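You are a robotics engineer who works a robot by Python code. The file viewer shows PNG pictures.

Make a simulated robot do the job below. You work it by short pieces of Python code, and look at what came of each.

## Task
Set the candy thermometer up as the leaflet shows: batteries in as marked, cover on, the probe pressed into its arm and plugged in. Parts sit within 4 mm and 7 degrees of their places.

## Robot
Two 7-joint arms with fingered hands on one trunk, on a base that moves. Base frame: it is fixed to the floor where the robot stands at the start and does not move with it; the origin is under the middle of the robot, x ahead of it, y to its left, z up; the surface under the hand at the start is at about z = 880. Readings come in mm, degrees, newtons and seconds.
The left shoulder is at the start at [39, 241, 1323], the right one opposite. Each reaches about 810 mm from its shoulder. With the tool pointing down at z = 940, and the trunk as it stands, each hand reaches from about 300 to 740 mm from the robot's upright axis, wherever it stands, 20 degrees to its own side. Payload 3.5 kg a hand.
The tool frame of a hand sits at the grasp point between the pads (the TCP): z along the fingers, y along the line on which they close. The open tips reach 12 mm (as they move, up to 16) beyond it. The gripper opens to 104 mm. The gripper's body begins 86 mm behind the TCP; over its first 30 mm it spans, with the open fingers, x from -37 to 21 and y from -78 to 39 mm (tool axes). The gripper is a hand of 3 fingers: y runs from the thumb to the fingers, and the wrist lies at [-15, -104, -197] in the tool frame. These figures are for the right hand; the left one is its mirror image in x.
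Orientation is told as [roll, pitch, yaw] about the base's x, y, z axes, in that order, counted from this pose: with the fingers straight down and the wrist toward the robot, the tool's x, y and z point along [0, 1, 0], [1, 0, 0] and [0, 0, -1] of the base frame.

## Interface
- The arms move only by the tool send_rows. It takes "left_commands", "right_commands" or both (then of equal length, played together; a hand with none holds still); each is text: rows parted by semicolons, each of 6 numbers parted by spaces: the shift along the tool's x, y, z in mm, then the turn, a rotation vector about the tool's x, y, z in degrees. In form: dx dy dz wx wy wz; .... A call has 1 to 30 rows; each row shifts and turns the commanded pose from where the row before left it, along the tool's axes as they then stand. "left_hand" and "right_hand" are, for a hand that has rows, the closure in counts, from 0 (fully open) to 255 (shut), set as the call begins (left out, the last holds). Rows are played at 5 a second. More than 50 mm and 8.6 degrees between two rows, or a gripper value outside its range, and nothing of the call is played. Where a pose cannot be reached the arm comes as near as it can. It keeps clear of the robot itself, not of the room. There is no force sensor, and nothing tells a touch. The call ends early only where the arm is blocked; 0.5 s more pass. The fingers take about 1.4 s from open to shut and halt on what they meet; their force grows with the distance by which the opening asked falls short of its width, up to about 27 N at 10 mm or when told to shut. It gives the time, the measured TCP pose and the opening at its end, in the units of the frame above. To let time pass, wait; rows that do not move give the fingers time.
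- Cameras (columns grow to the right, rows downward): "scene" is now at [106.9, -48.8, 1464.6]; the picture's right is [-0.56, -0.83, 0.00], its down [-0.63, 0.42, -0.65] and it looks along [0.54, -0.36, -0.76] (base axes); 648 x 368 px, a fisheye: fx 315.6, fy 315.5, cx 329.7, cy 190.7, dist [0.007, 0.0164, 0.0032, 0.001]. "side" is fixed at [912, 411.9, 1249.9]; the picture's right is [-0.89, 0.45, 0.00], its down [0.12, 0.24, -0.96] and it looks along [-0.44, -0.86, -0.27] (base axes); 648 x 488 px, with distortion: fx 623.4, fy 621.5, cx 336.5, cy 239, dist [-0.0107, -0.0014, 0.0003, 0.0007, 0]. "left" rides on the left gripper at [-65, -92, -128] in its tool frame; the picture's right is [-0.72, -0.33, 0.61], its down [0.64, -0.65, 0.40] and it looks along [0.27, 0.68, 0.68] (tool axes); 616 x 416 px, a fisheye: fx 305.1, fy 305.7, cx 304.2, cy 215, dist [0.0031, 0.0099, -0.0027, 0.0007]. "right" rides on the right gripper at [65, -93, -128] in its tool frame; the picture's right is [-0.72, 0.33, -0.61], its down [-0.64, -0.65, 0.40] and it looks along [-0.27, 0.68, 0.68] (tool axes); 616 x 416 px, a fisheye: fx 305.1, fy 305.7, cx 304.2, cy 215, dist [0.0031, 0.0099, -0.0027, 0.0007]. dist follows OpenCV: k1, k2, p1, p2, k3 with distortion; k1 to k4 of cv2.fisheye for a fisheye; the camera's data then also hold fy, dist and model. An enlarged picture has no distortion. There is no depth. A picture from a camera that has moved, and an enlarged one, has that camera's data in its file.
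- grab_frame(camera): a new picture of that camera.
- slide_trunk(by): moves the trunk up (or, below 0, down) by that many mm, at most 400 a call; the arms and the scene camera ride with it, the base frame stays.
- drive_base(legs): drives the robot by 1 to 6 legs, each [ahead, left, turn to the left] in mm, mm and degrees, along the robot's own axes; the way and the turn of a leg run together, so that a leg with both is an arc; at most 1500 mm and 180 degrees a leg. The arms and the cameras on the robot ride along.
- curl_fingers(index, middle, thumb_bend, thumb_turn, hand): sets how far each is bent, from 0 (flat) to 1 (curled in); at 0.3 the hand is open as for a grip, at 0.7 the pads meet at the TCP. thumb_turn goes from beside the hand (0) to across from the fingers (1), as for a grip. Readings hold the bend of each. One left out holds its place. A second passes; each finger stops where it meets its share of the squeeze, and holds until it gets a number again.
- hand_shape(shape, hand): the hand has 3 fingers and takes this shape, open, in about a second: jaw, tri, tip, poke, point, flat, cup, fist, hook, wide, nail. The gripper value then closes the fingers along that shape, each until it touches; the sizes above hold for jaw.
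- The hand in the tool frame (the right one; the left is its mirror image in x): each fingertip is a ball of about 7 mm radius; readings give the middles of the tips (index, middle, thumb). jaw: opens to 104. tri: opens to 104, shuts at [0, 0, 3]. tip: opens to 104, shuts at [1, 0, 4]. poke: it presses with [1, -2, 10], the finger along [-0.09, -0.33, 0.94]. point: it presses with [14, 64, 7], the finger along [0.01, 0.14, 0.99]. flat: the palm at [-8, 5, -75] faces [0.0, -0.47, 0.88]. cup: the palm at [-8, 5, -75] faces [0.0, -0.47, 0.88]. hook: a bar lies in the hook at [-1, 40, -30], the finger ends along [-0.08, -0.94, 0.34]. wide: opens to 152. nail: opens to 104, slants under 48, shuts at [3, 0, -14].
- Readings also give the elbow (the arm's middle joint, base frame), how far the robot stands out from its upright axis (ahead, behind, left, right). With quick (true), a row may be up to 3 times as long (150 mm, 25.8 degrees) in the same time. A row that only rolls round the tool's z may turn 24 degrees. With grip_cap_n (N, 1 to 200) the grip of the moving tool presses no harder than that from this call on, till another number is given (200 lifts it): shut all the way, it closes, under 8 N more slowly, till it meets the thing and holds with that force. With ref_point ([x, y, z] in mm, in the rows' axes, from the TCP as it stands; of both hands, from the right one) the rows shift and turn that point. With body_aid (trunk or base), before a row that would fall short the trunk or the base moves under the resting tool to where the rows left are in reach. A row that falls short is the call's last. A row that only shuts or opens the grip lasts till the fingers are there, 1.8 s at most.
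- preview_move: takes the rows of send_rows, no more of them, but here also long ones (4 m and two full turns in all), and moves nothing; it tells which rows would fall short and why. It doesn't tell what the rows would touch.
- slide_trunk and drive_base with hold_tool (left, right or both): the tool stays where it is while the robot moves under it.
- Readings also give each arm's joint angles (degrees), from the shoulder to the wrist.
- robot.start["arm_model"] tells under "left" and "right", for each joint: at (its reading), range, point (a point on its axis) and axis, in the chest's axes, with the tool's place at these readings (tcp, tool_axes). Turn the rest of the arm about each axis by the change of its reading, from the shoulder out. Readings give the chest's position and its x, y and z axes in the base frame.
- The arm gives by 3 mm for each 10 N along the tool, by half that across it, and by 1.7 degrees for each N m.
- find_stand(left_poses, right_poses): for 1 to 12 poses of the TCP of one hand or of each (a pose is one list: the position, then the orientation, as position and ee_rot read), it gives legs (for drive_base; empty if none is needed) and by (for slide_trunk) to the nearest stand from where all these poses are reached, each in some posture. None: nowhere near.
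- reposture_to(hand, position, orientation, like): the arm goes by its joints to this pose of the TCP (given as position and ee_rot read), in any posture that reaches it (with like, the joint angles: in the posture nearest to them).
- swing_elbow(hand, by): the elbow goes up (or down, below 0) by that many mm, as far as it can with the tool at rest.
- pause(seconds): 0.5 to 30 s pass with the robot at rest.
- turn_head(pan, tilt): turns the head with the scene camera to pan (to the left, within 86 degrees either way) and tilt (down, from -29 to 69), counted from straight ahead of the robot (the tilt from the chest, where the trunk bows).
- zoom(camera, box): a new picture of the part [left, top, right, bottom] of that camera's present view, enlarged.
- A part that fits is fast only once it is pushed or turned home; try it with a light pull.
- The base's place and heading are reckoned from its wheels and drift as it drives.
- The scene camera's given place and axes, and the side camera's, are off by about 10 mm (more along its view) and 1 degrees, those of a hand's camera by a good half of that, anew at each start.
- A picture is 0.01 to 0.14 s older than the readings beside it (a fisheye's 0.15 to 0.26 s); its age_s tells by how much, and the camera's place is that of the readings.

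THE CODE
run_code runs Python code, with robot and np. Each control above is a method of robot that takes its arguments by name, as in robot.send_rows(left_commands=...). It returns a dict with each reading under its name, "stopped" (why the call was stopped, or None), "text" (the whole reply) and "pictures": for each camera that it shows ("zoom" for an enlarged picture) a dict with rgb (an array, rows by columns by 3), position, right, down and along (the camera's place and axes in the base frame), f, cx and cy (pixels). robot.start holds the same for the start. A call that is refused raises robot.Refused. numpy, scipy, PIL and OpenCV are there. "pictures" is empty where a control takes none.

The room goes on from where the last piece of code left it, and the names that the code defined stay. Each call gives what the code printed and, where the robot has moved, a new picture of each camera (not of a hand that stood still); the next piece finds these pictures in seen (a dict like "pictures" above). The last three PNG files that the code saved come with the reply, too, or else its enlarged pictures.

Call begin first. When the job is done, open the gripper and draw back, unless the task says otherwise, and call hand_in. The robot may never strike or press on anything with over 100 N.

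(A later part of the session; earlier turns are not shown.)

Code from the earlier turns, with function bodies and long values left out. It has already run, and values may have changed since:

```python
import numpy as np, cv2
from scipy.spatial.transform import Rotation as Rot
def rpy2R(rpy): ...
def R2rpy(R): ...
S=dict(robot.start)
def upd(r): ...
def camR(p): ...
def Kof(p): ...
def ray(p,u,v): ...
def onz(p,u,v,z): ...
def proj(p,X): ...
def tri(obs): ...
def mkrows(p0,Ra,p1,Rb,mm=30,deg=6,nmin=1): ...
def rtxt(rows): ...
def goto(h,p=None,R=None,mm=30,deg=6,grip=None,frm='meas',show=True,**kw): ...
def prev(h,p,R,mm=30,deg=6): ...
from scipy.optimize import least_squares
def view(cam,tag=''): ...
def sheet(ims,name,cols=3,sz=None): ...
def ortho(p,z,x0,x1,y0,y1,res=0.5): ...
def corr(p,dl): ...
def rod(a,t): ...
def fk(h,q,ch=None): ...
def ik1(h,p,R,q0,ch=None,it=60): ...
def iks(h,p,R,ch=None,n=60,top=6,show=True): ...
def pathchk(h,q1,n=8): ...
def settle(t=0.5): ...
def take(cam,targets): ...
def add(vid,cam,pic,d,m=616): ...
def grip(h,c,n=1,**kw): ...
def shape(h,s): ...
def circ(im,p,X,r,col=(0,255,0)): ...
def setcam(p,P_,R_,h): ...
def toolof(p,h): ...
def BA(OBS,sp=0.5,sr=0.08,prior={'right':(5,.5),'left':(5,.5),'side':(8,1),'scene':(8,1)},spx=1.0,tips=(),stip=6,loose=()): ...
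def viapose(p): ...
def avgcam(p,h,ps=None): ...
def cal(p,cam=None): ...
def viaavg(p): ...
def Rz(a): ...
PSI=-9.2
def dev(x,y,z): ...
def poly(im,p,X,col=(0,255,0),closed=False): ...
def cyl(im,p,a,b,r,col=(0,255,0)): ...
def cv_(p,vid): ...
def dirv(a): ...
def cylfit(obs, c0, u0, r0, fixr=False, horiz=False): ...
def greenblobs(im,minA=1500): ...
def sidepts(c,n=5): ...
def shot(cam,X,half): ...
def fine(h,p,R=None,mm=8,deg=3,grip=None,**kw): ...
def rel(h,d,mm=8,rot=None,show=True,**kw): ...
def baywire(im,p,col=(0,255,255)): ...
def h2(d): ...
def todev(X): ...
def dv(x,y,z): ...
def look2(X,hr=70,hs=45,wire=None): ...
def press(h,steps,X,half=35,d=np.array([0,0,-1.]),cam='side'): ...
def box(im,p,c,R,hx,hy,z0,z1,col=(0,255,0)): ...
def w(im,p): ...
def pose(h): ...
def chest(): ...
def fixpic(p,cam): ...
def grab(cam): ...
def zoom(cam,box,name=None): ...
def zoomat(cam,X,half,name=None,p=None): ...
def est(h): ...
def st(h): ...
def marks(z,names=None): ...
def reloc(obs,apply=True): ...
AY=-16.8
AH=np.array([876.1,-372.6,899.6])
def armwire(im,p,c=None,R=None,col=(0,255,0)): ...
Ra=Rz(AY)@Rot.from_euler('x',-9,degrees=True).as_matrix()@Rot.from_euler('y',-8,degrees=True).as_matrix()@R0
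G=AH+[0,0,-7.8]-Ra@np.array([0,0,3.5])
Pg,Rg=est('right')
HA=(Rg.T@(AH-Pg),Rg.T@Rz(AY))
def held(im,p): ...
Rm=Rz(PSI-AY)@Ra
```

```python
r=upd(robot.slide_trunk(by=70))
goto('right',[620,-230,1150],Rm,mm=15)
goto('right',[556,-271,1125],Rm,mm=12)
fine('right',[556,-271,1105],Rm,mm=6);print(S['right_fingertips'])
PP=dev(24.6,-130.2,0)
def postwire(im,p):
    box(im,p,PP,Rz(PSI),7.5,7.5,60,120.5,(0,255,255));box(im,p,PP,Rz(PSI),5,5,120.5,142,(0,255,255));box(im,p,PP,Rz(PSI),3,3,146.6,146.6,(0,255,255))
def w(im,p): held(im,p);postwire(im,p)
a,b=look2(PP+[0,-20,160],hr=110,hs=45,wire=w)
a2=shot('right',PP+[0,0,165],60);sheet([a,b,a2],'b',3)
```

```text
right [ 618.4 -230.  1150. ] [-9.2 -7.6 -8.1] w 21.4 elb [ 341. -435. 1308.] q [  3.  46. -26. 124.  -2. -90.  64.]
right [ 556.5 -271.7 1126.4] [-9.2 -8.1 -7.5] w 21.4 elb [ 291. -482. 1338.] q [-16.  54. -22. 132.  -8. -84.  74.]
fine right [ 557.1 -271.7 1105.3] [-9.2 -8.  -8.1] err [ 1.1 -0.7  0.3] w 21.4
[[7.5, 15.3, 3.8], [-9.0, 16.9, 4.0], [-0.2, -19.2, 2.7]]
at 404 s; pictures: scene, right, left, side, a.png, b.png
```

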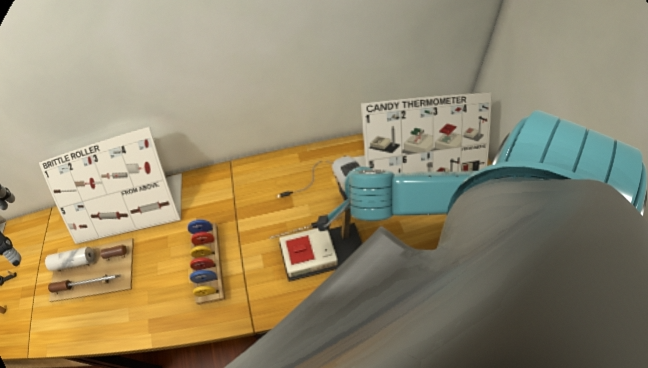

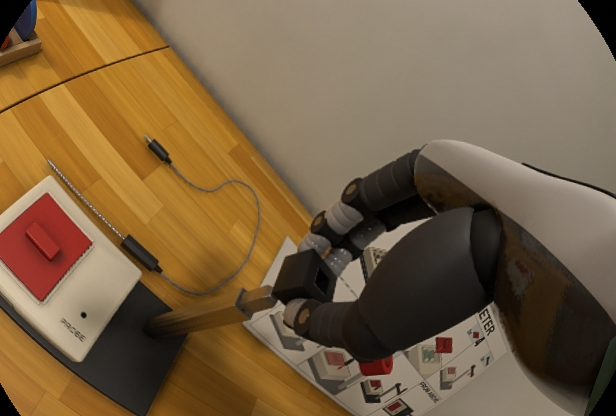

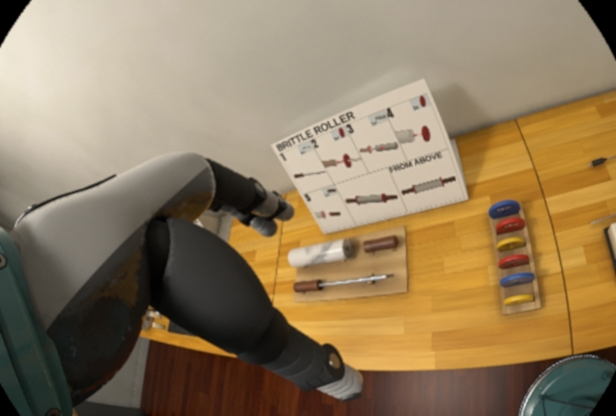

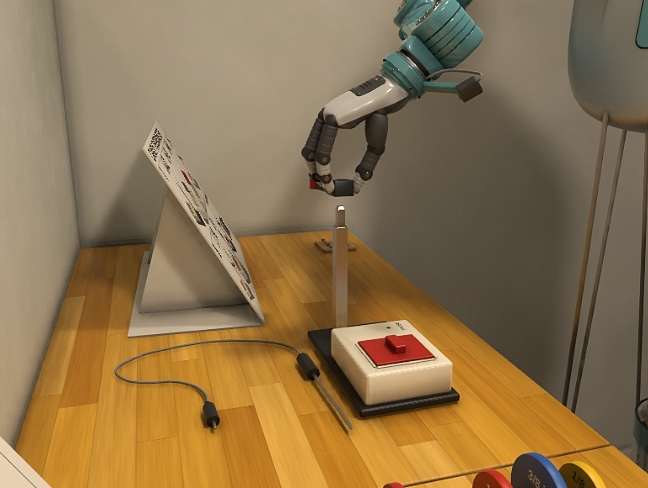

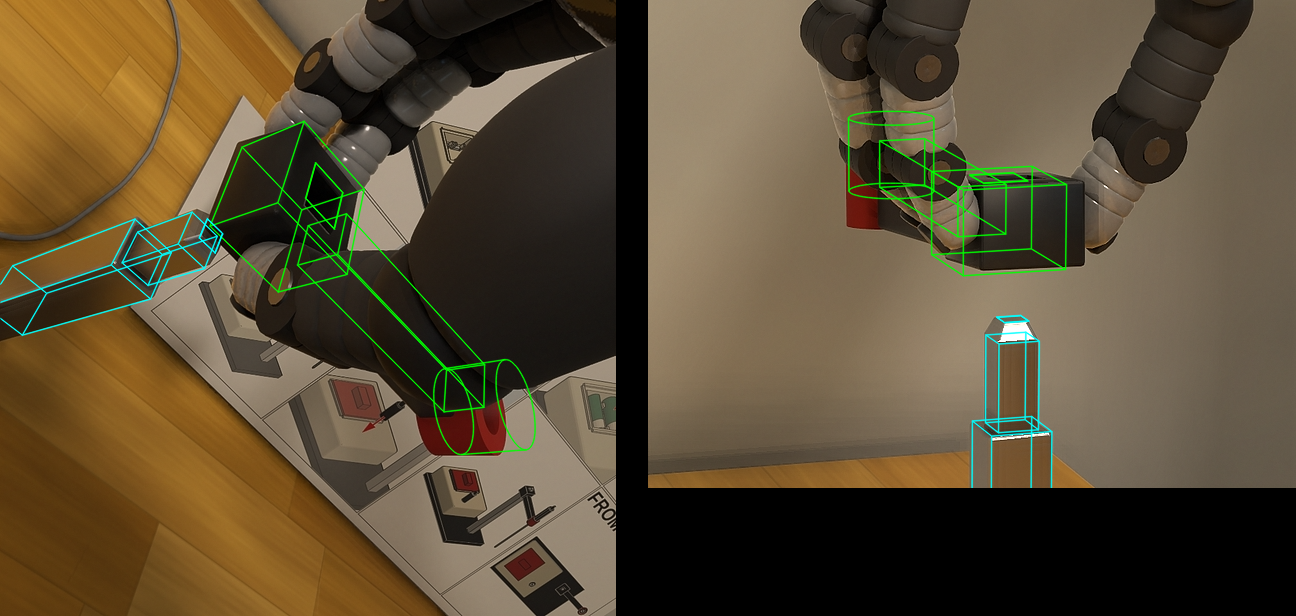

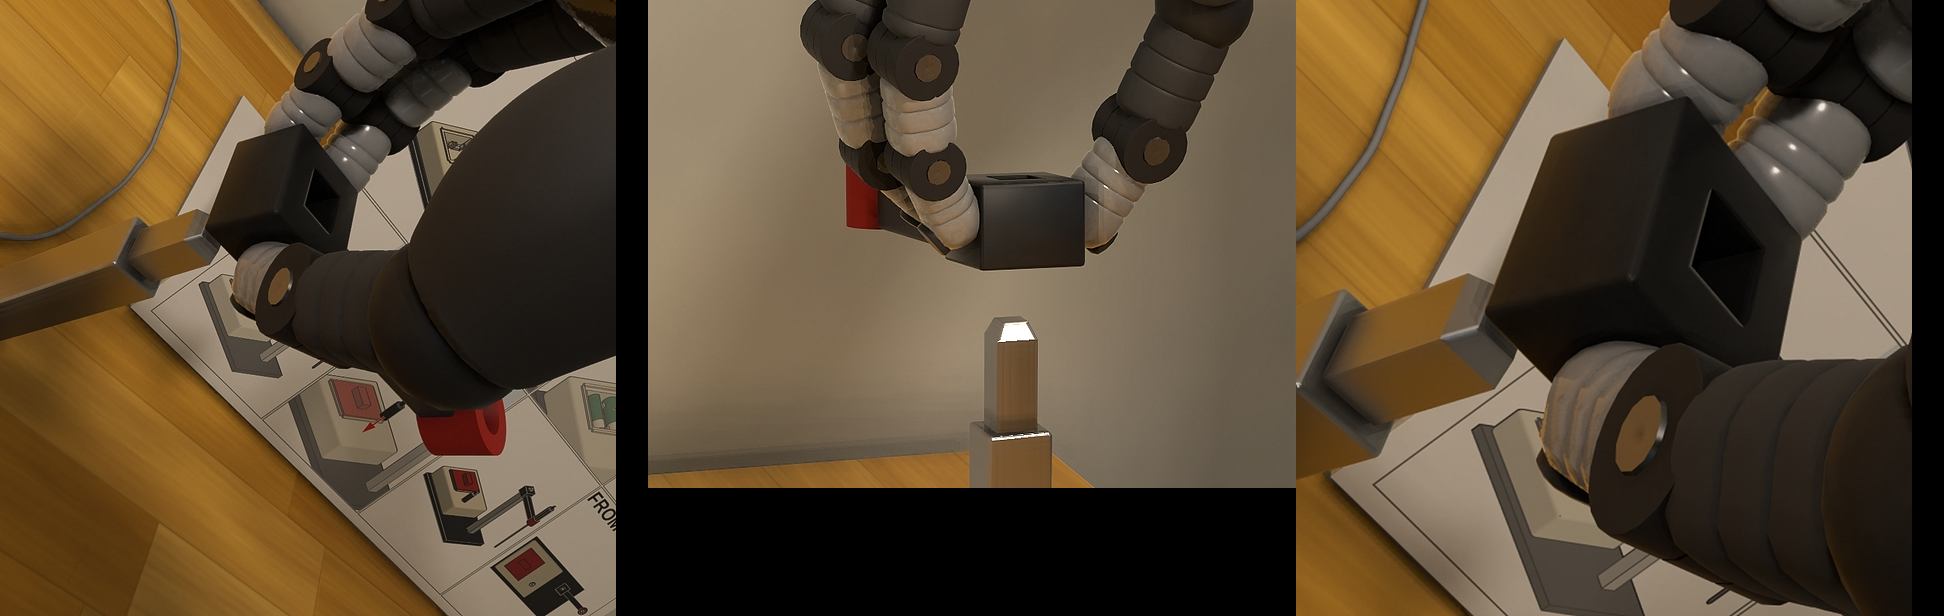

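```python
def pnp(obs,c0,R0_):
    def un(x):return c0+x[:3],Rot.from_rotvec(x[3:],degrees=True).as_matrix()@R0_
    def f(x):
        c,R=un(x);res=[]
        for p,m,u,v in obs:
            o,d=ray(p,u,v);res.append(np.cross(c+R@np.array(m,float)-o,d))
        return np.concatenate(res)
    s=least_squares(f,np.zeros(6),loss='soft_l1');print('res',np.round(np.linalg.norm(s.fun.reshape(-1,3),axis=1),1));return un(s.x)
h_=12.4
obs=[(a2,m,u-1296,v) for m,(u,v) in[((h_,h_,0),(1687,98)),((-h_,h_,0),(1632,279)),((h_,h_,-20),(1552,137)),((-h_,h_,-20),(1486,310)),((h_,-h_,0),(1802,236)),((5.4,5.4,0),(1717,176)),((-5.4,5.4,0),(1692,264)),((-5.4,-5.4,0),(1745,326)),((5.4,-5.4,0),(1761,247))]]
obs+=[(a,(0,-89.5,0),492,425)]+[(b,m,u-648,v) for m,(u,v) in[((-h_,h_,0),(1084,182)),((-h_,h_,-20),(1084,265)),((h_,h_,-20),(981,270)),((h_,h_,0),(981,185)),((10,-86,-18),(847,226))]]
P_,R_=est('right');c,R=pnp(obs,P_+R_@HA[0],R_@HA[1]);print(todev(c),Rot.from_matrix(Rz(PSI).T@R).as_rotvec(degrees=True))
def correct(h,c,R,ct,Rt,mm=3,deg=2):
    P_,R_=est(h);D=Rt@R.T;P1=ct+D@(P_-c);R1=D@R_
    rows=mkrows(P_,R_,P1,R1,mm,deg);r=upd(robot.send_rows(**{h+'_commands':rtxt(rows)}));settle();e=est(h);print('corr',e[0],R2rpy(e[1]),'err',e[0]-P1,S[h+'_fingertips']);return r
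HA=(R_.T@(c-P_),R_.T@R)
ct=PP+[0,0,146.6+20+3]
correct('right',c,R,ct,Rz(PSI))
def w(im,p): armwire(im,p,ct,Rz(PSI));postwire(im,p)
a,b=look2(PP+[0,-20,160],hr=110,hs=35,wire=w)
a2=shot('right',PP+[0,0,160],60);im=a2['rgb'].copy();w(im,a2);sheet([im,a2,b],'b',3)
```

```text
res [0.3 0.2 0.4 0.6 0.4 1.4 0.5 0.5 0.3 6.2 1.3 1.  0.5 0.9 2.8]
[  24.9 -131.   180.6] [ 5.5 -1.5  2.2]
corr [ 555.8 -269.9 1093.7] [-14.4  -6.4  -9.8] err [-1.   1.3 -0.6] [[8.2, 16.0, 4.0], [-8.2, 16.5, 4.2], [1.1, -19.5, 3.1]]
at 406 s; pictures: scene, right, side, a.png, b.png
```

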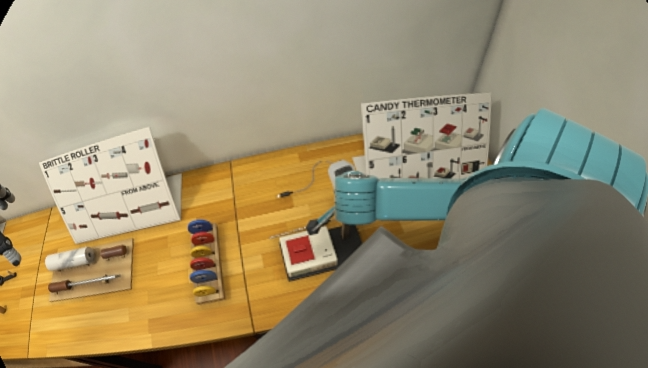

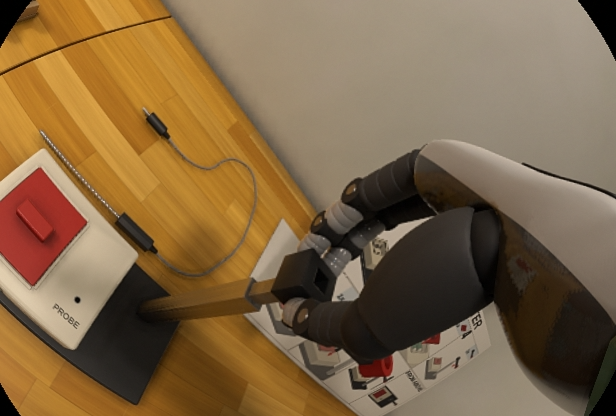

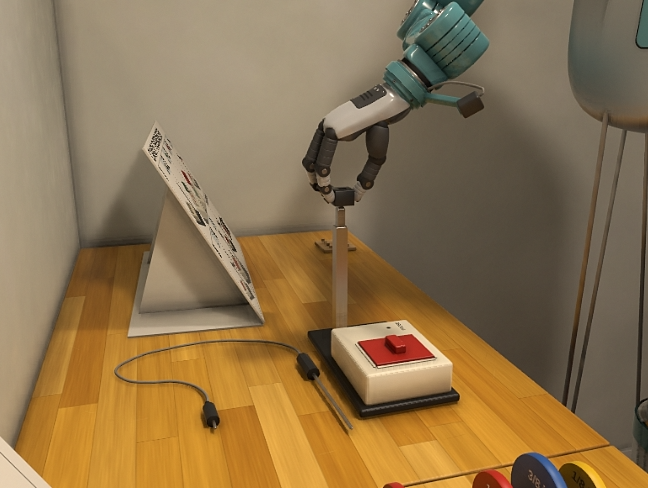

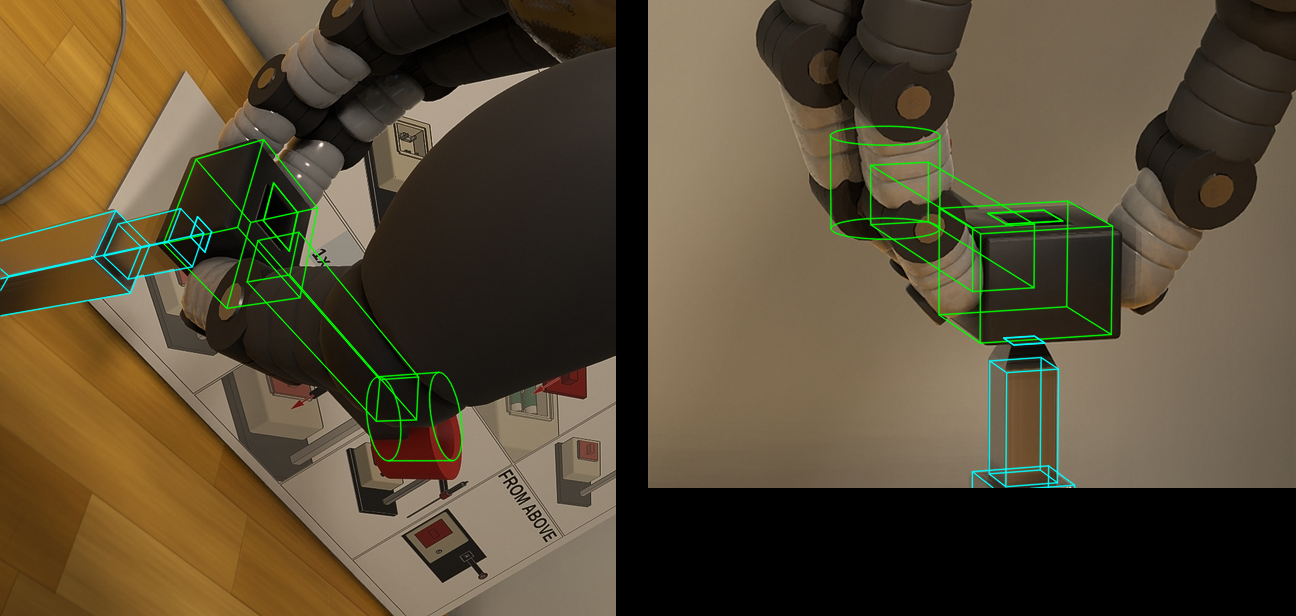

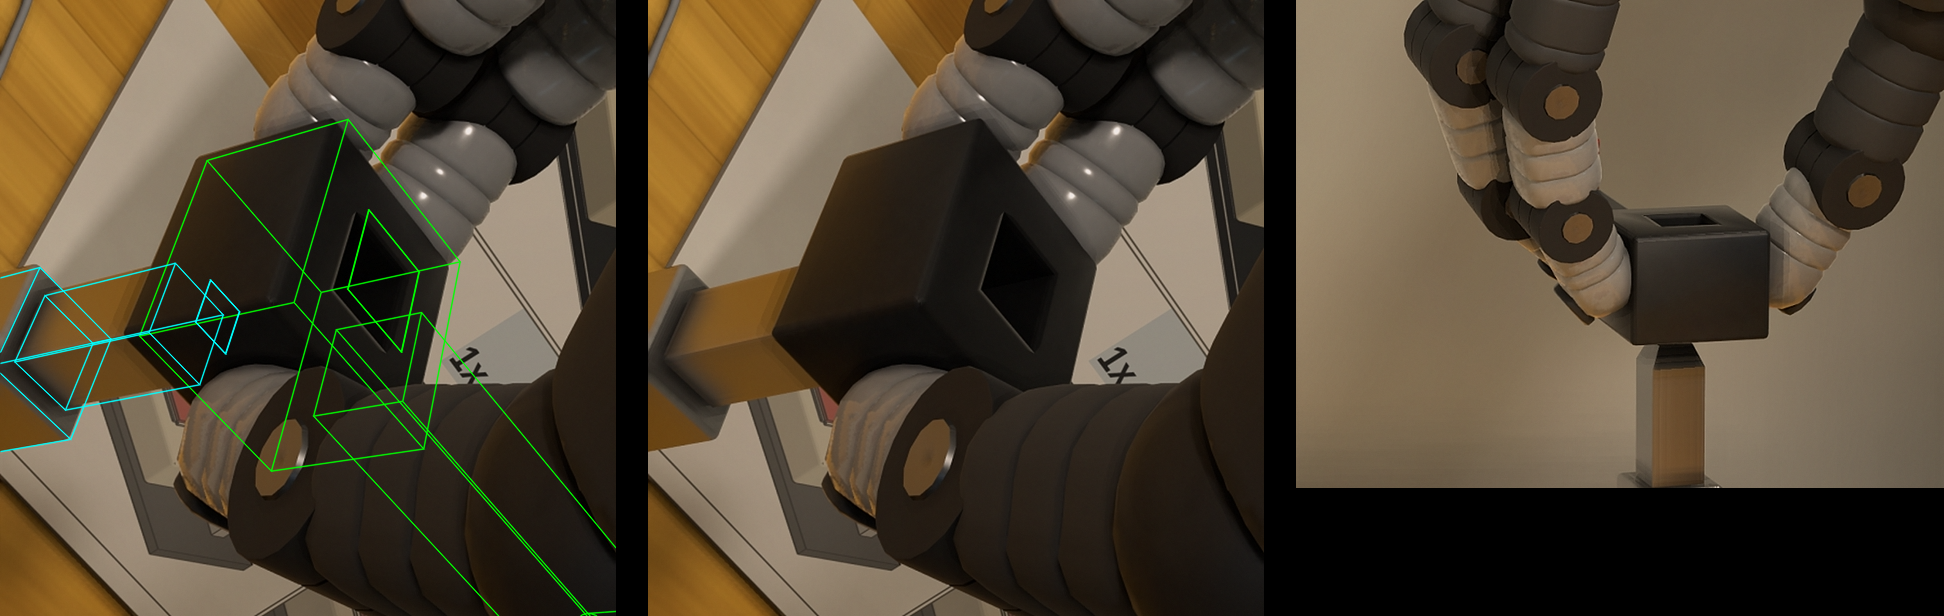

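```python
obs=[(a2,m,u-648,v) for m,(u,v) in[((h_,h_,0),(980,119)),((-h_,h_,0),(919,301)),((h_,h_,-20),(843,160)),((-h_,h_,-20),(773,332)),((h_,-h_,0),(1096,262)),((5.4,5.4,0),(1004,213)),((-5.4,5.4,0),(980,290)),((-5.4,-5.4,0),(1034,351)),((5.4,-5.4,0),(1055,272))]]
obs+=[(b,m,u-1296,v) for m,(u,v) in[((-h_,h_,0),(1768,233)),((-h_,h_,-20),(1767,337)),((h_,h_,-20),(1633,344)),((h_,h_,0),(1635,239)),((-h_,-h_,0),(1727,206))]]
c,R=pnp(obs,ct,Rz(PSI));print(todev(c),Rot.from_matrix(Rz(PSI).T@R).as_rotvec(degrees=True))
c,R=pnp(obs+[(a,(0,-89.5,0),448,447)]*3,ct,Rz(PSI));print(todev(c),Rot.from_matrix(Rz(PSI).T@R).as_rotvec(degrees=True))
print(todev(c+R@[0,0,-20]))
a3=shot('right',c+R@[0,-89.5,-8],50);im=a3['rgb'].copy();armwire(im,a3,c,R)
im2=b['rgb'].copy();armwire(im2,b,c,R);im3=a2['rgb'].copy();armwire(im3,a2,c,R)
sheet([im,im2,im3],'a',3)
```

```text
res [0.3 0.4 0.1 0.3 0.3 0.5 0.2 0.2 0.1 0.3 0.6 0.5 0.4 0.3]
[  23.4 -128.5  169.1] [-0.7 -0.6 -1. ]
res [0.6 1.1 0.8 0.7 1.6 0.3 0.6 0.5 0.8 0.3 0.5 0.5 0.4 1.4 0.4 0.4 0.4]
[  22.9 -128.3  169.2] [-1.3  0.5 -4.9]
[  22.8 -128.7  149.3]
at 406 s; pictures: a.png
```

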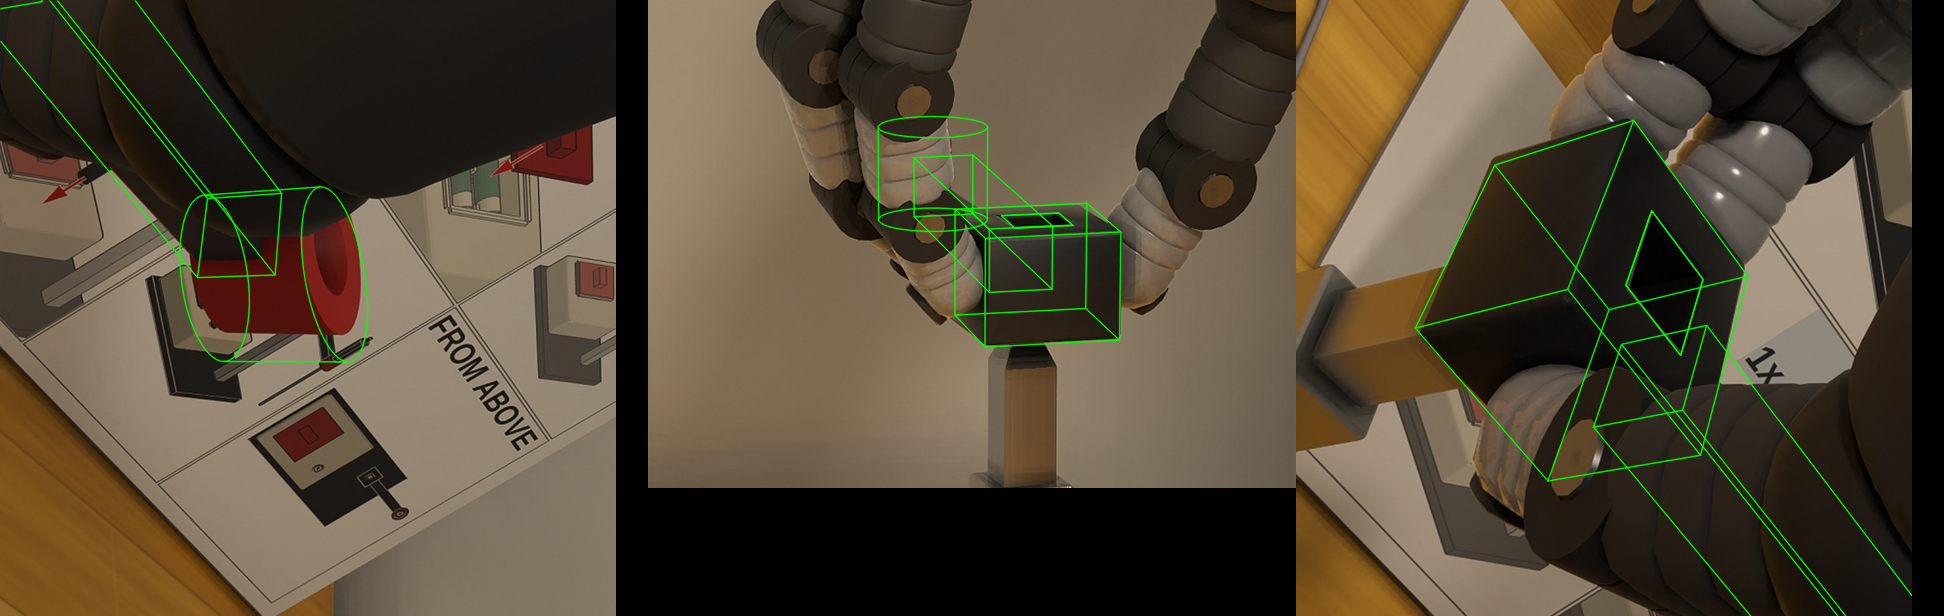

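```python
rel('right',dv(1.2,-1.3,0),rot=[0.8,0.2,2.0])
ims=[shot('side',PP+[0,0,140],35)]
ims+=press('right',[4,3,3],PP+[0,0,140],half=35);sheet(ims,'a',2)
```

```text
rel right [ 557.6 -272.3 1093.4] [-13.7  -6.1  -7.8] w 21.9
cmd 4.0 moved [-0.5 -0.4 -4.2] lag -0.2 [-13.7  -6.1  -7.8] [[8.2, 16.0, 4.0], [-8.8, 17.1, 3.9], [0.3, -18.7, 2.8]]
cmd 7.0 moved [ 0.4  0.5 -5.8] lag 1.2 [-13.7  -6.1  -7.8] [[8.2, 16.0, 4.0], [-8.8, 17.1, 3.9], [0.3, -18.7, 2.8]]
cmd 10.0 moved [ -0.8   0.6 -10.3] lag -0.3 [-13.7  -6.   -7.8] [[8.2, 16.0, 4.0], [-8.8, 17.1, 3.9], [0.3, -18.7, 2.8]]
at 411 s; pictures: scene, right, side, a.png
```

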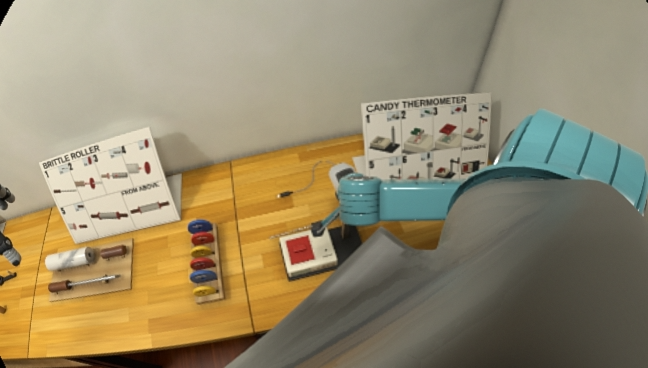

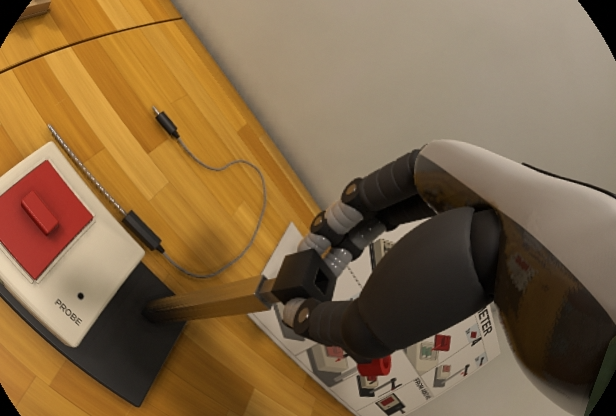

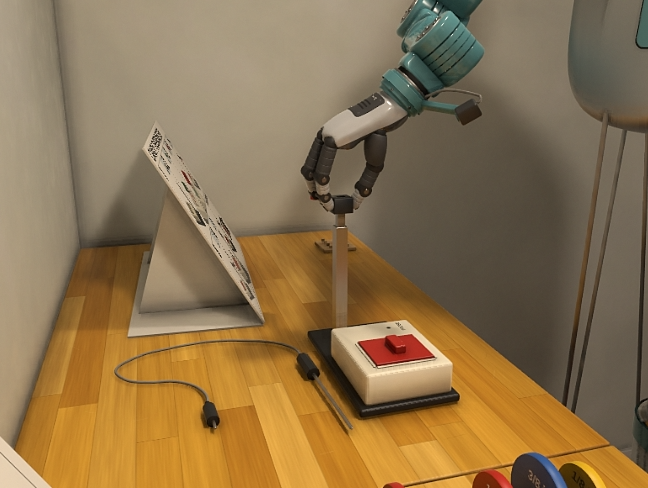

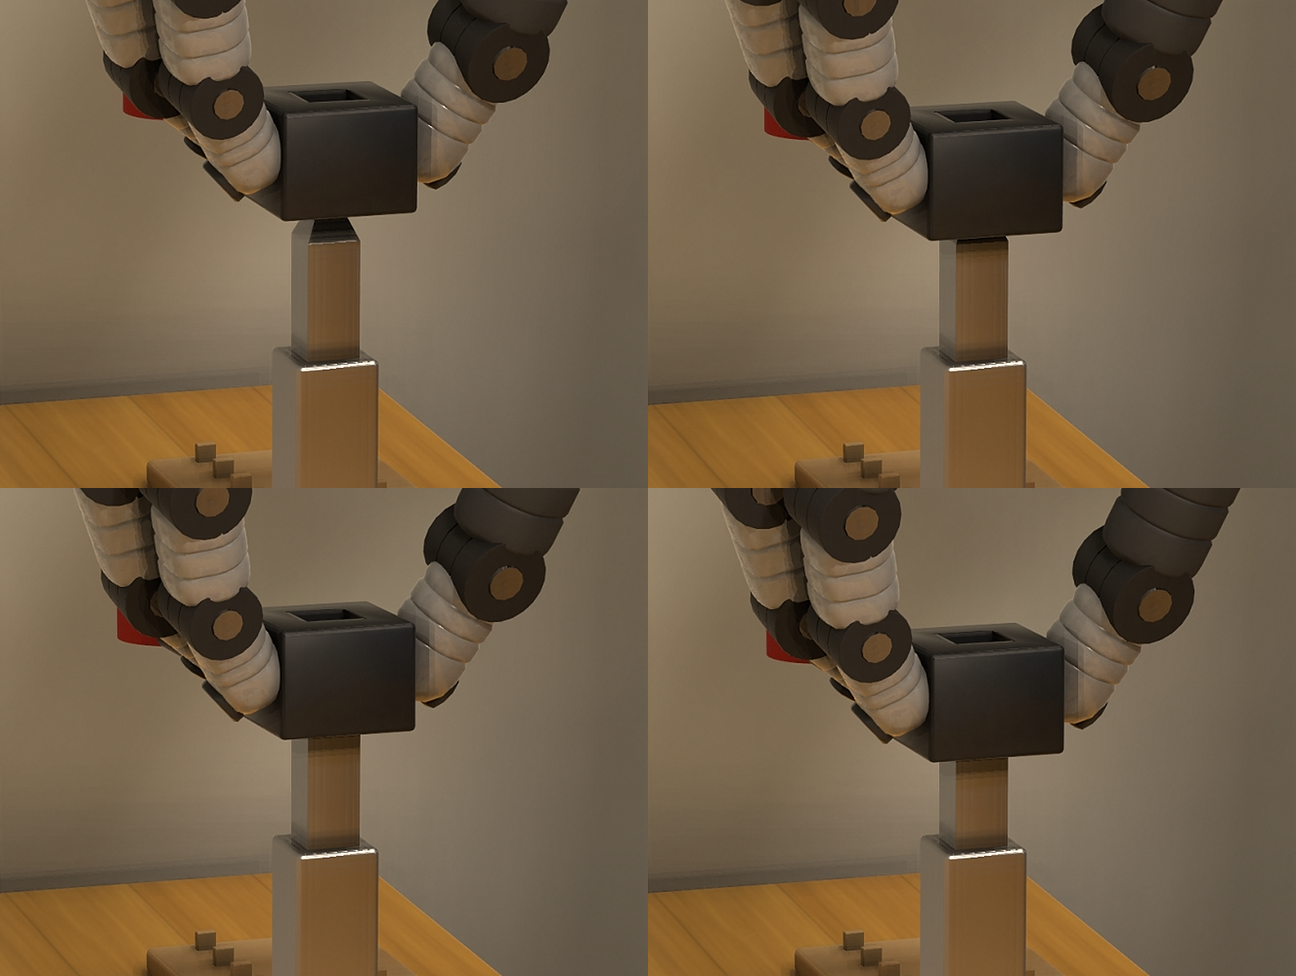

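```python
ims=press('right',[7,6,4,3],PP+[0,0,135],half=35);sheet(ims,'a',2)
```

```text
cmd 7.0 moved [ 0.2 -0.1 -6.6] lag 0.4 [-13.7  -6.   -7.8] [[9.1, 17.1, 4.1], [-8.8, 17.1, 3.9], [0.3, -18.7, 2.8]]
cmd 13.0 moved [  0.6  -0.1 -11.4] lag 1.6 [-13.7  -6.   -7.8] [[8.1, 16.9, 3.9], [-8.8, 17.1, 3.9], [0.3, -18.7, 2.8]]
cmd 17.0 moved [  0.8   1.  -15.9] lag 1.1 [-13.7  -6.1  -7.8] [[8.1, 16.9, 3.9], [-8.8, 17.1, 3.9], [-0.9, -18.7, 3.4]]
cmd 20.0 moved [  0.3   0.5 -17.9] lag 2.1 [-13.7  -6.1  -7.8] [[8.1, 16.9, 3.9], [-8.8, 17.1, 3.9], [-0.9, -18.7, 3.4]]
at 417 s; pictures: scene, right, side, a.png
```

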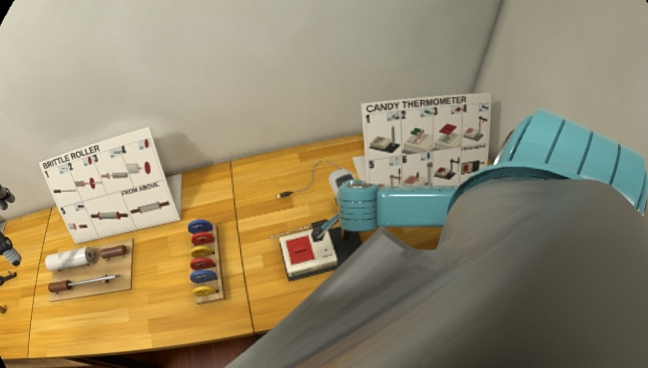

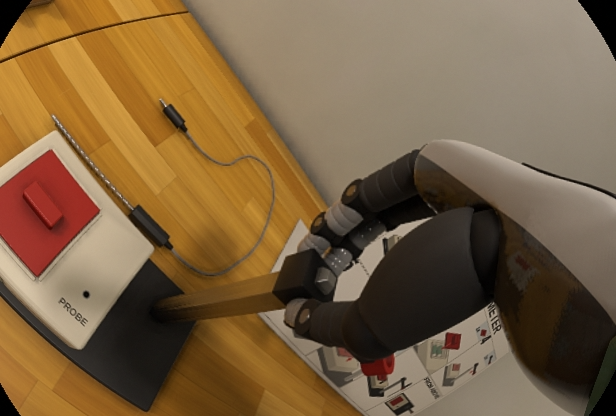

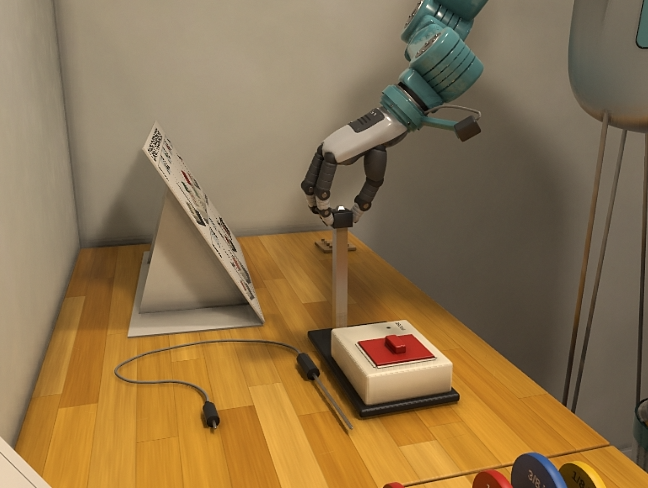

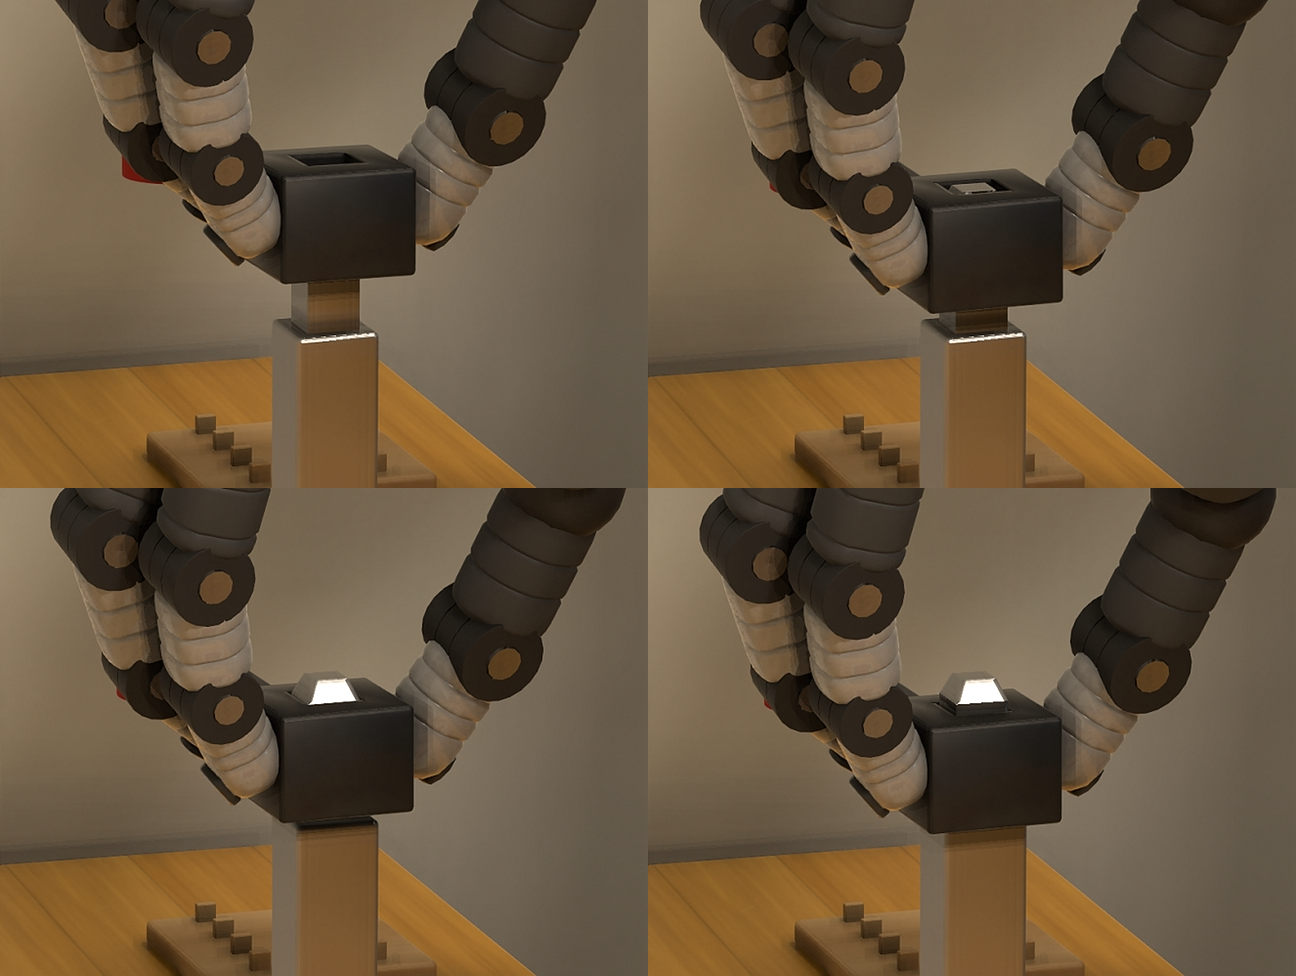

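```python
grip('right',255,n=2,grip_cap_n=20)
ims=press('right',[2,2],PP+[0,0,135],half=35)
rel('right',[0,0,4.5],mm=1.5)
grip('right',165,n=3)
rel('right',[0,0,45],mm=8,show=False)
goto('right',[570,-300,1150],[0,10,PSI],mm=15,deg=4);grip('right',60);settle()
AT=PP+[0,0,140.5]
def w(im,p): armwire(im,p,AT,Rz(PSI))
a,b=look2(AT+dv(0,-45,-10),hr=80,hs=40,wire=w);sheet(ims+[a,b],'b',2)
```

```text
cmd 2.0 moved [ 0.3  0.1 -0.2] lag 1.8 [-13.8  -6.2  -7.8] [[8.5, 16.4, 3.3], [-9.2, 16.4, 4.0], [-0.9, -18.7, 3.4]]
cmd 4.0 moved [ 0.4  0.  -1.1] lag 2.9 [-13.8  -6.4  -7.8] [[8.5, 16.4, 3.3], [-9.2, 16.4, 4.0], [-0.9, -18.7, 3.4]]
rel right [ 556.8 -271.5 1065. ] [-13.7  -6.1  -7.8] w 18.3
right [ 569.5 -299.4 1149.7] [ 0.1 10.1 -9.2] w 36.2 elb [ 316. -513. 1400.] q [-20.  66.  -2. 127.  33. -74.  68.]
at 427 s; pictures: scene, right, side, a.png, b.png
```

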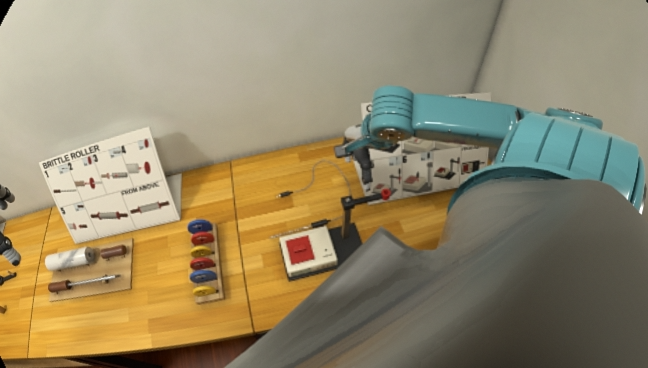

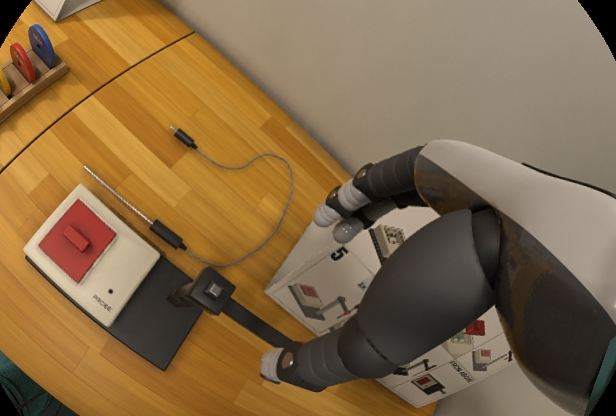

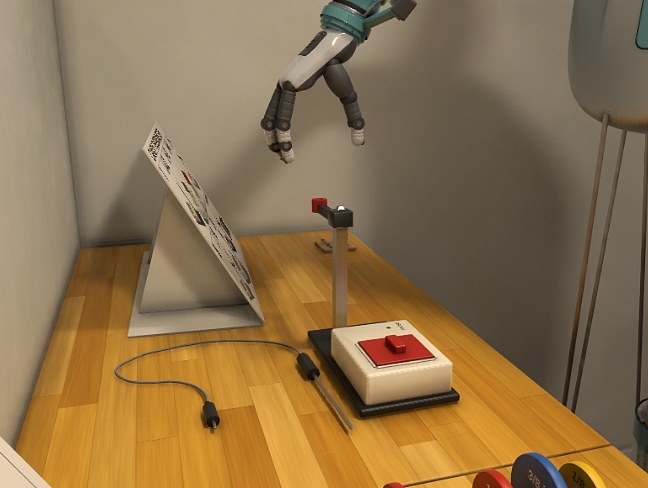

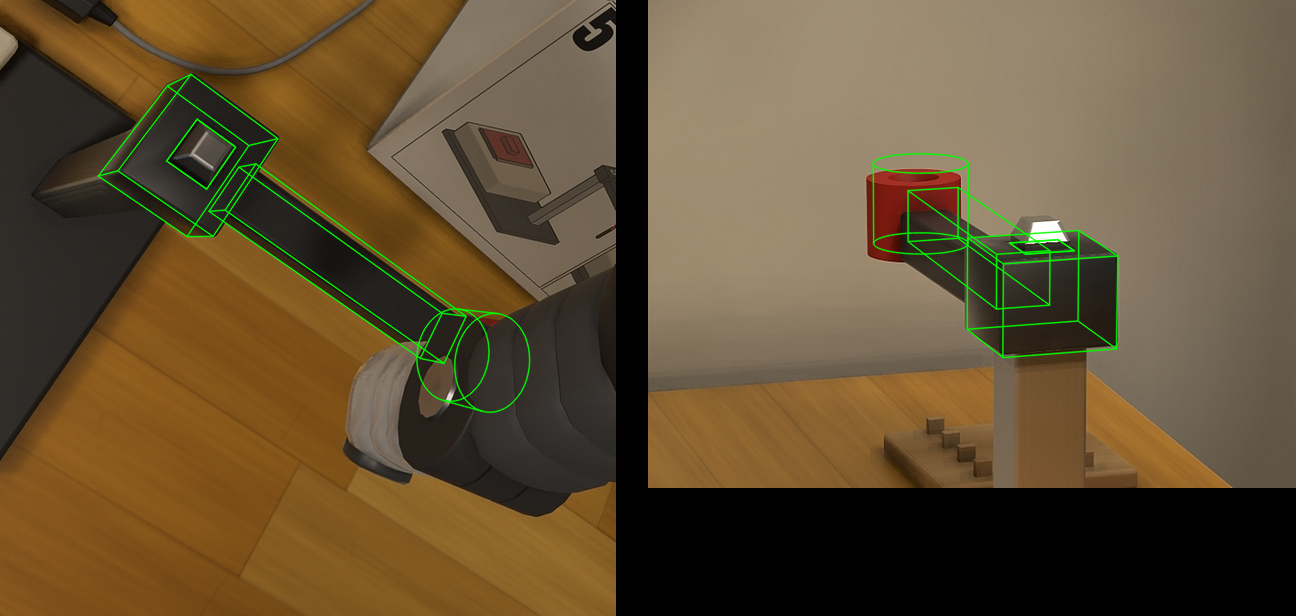

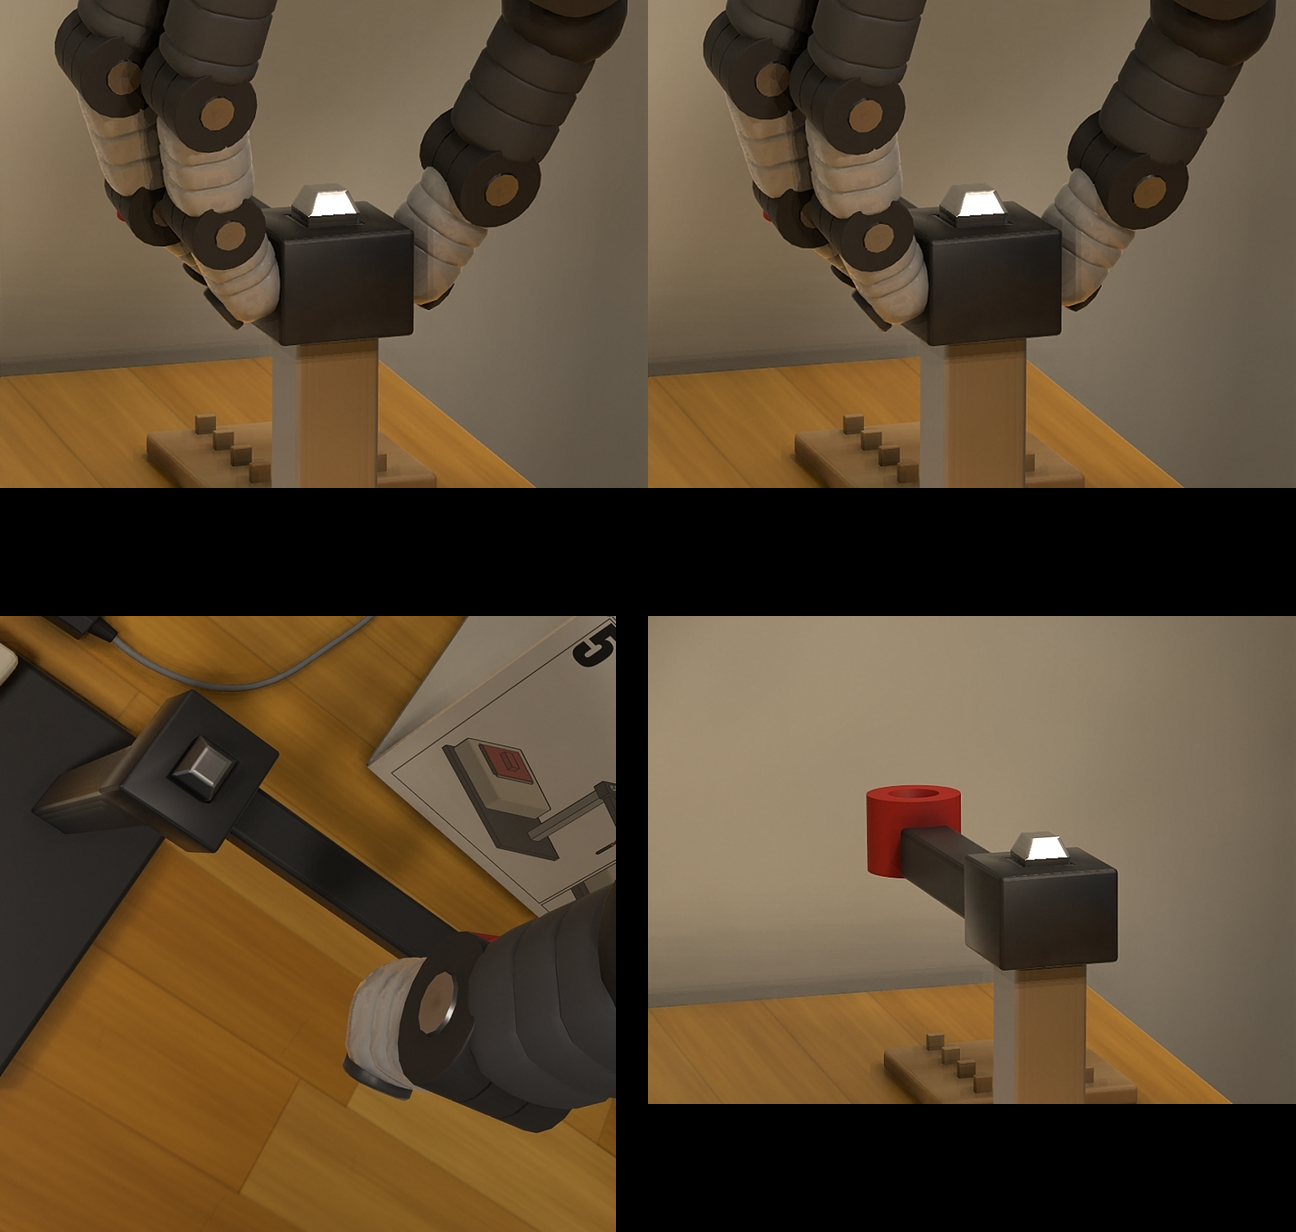

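```python
RG=AT+dv(1.3,-89.5,-3)
goto('right',[585,-400,1160],[0,25,PSI],mm=15,deg=4);settle(1)
g1=shot('right',RG,30)
goto('right',[530,-400,1140],[0,5,-40],mm=15,deg=5);settle(1)
g2=shot('right',RG,30);g3=shot('side',RG,25)
out=[]
for g in(g1,g2,g3):
    im=g['rgb'].copy();cyl(im,g,RG,RG-[0,0,18],11);cyl(im,g,RG,RG-[0,0,0.1],6);out.append(im)
sheet(out+[g1,g2,g3],'a',3)
```

```text
right [ 584.8 -400.6 1160.5] [ 0.3 25.  -9.1] w 80.0 elb [ 318. -529. 1446.] q [-31.  74.  17. 105.  64. -69.  42.]
right [ 530.5 -400.4 1140.3] [  0.3   4.7 -40.1] w 80.0 elb [ 218. -513. 1377.] q [-44.  52.  21. 130.  19. -82.  83.]
at 433 s; pictures: scene, right, side, a.png
```

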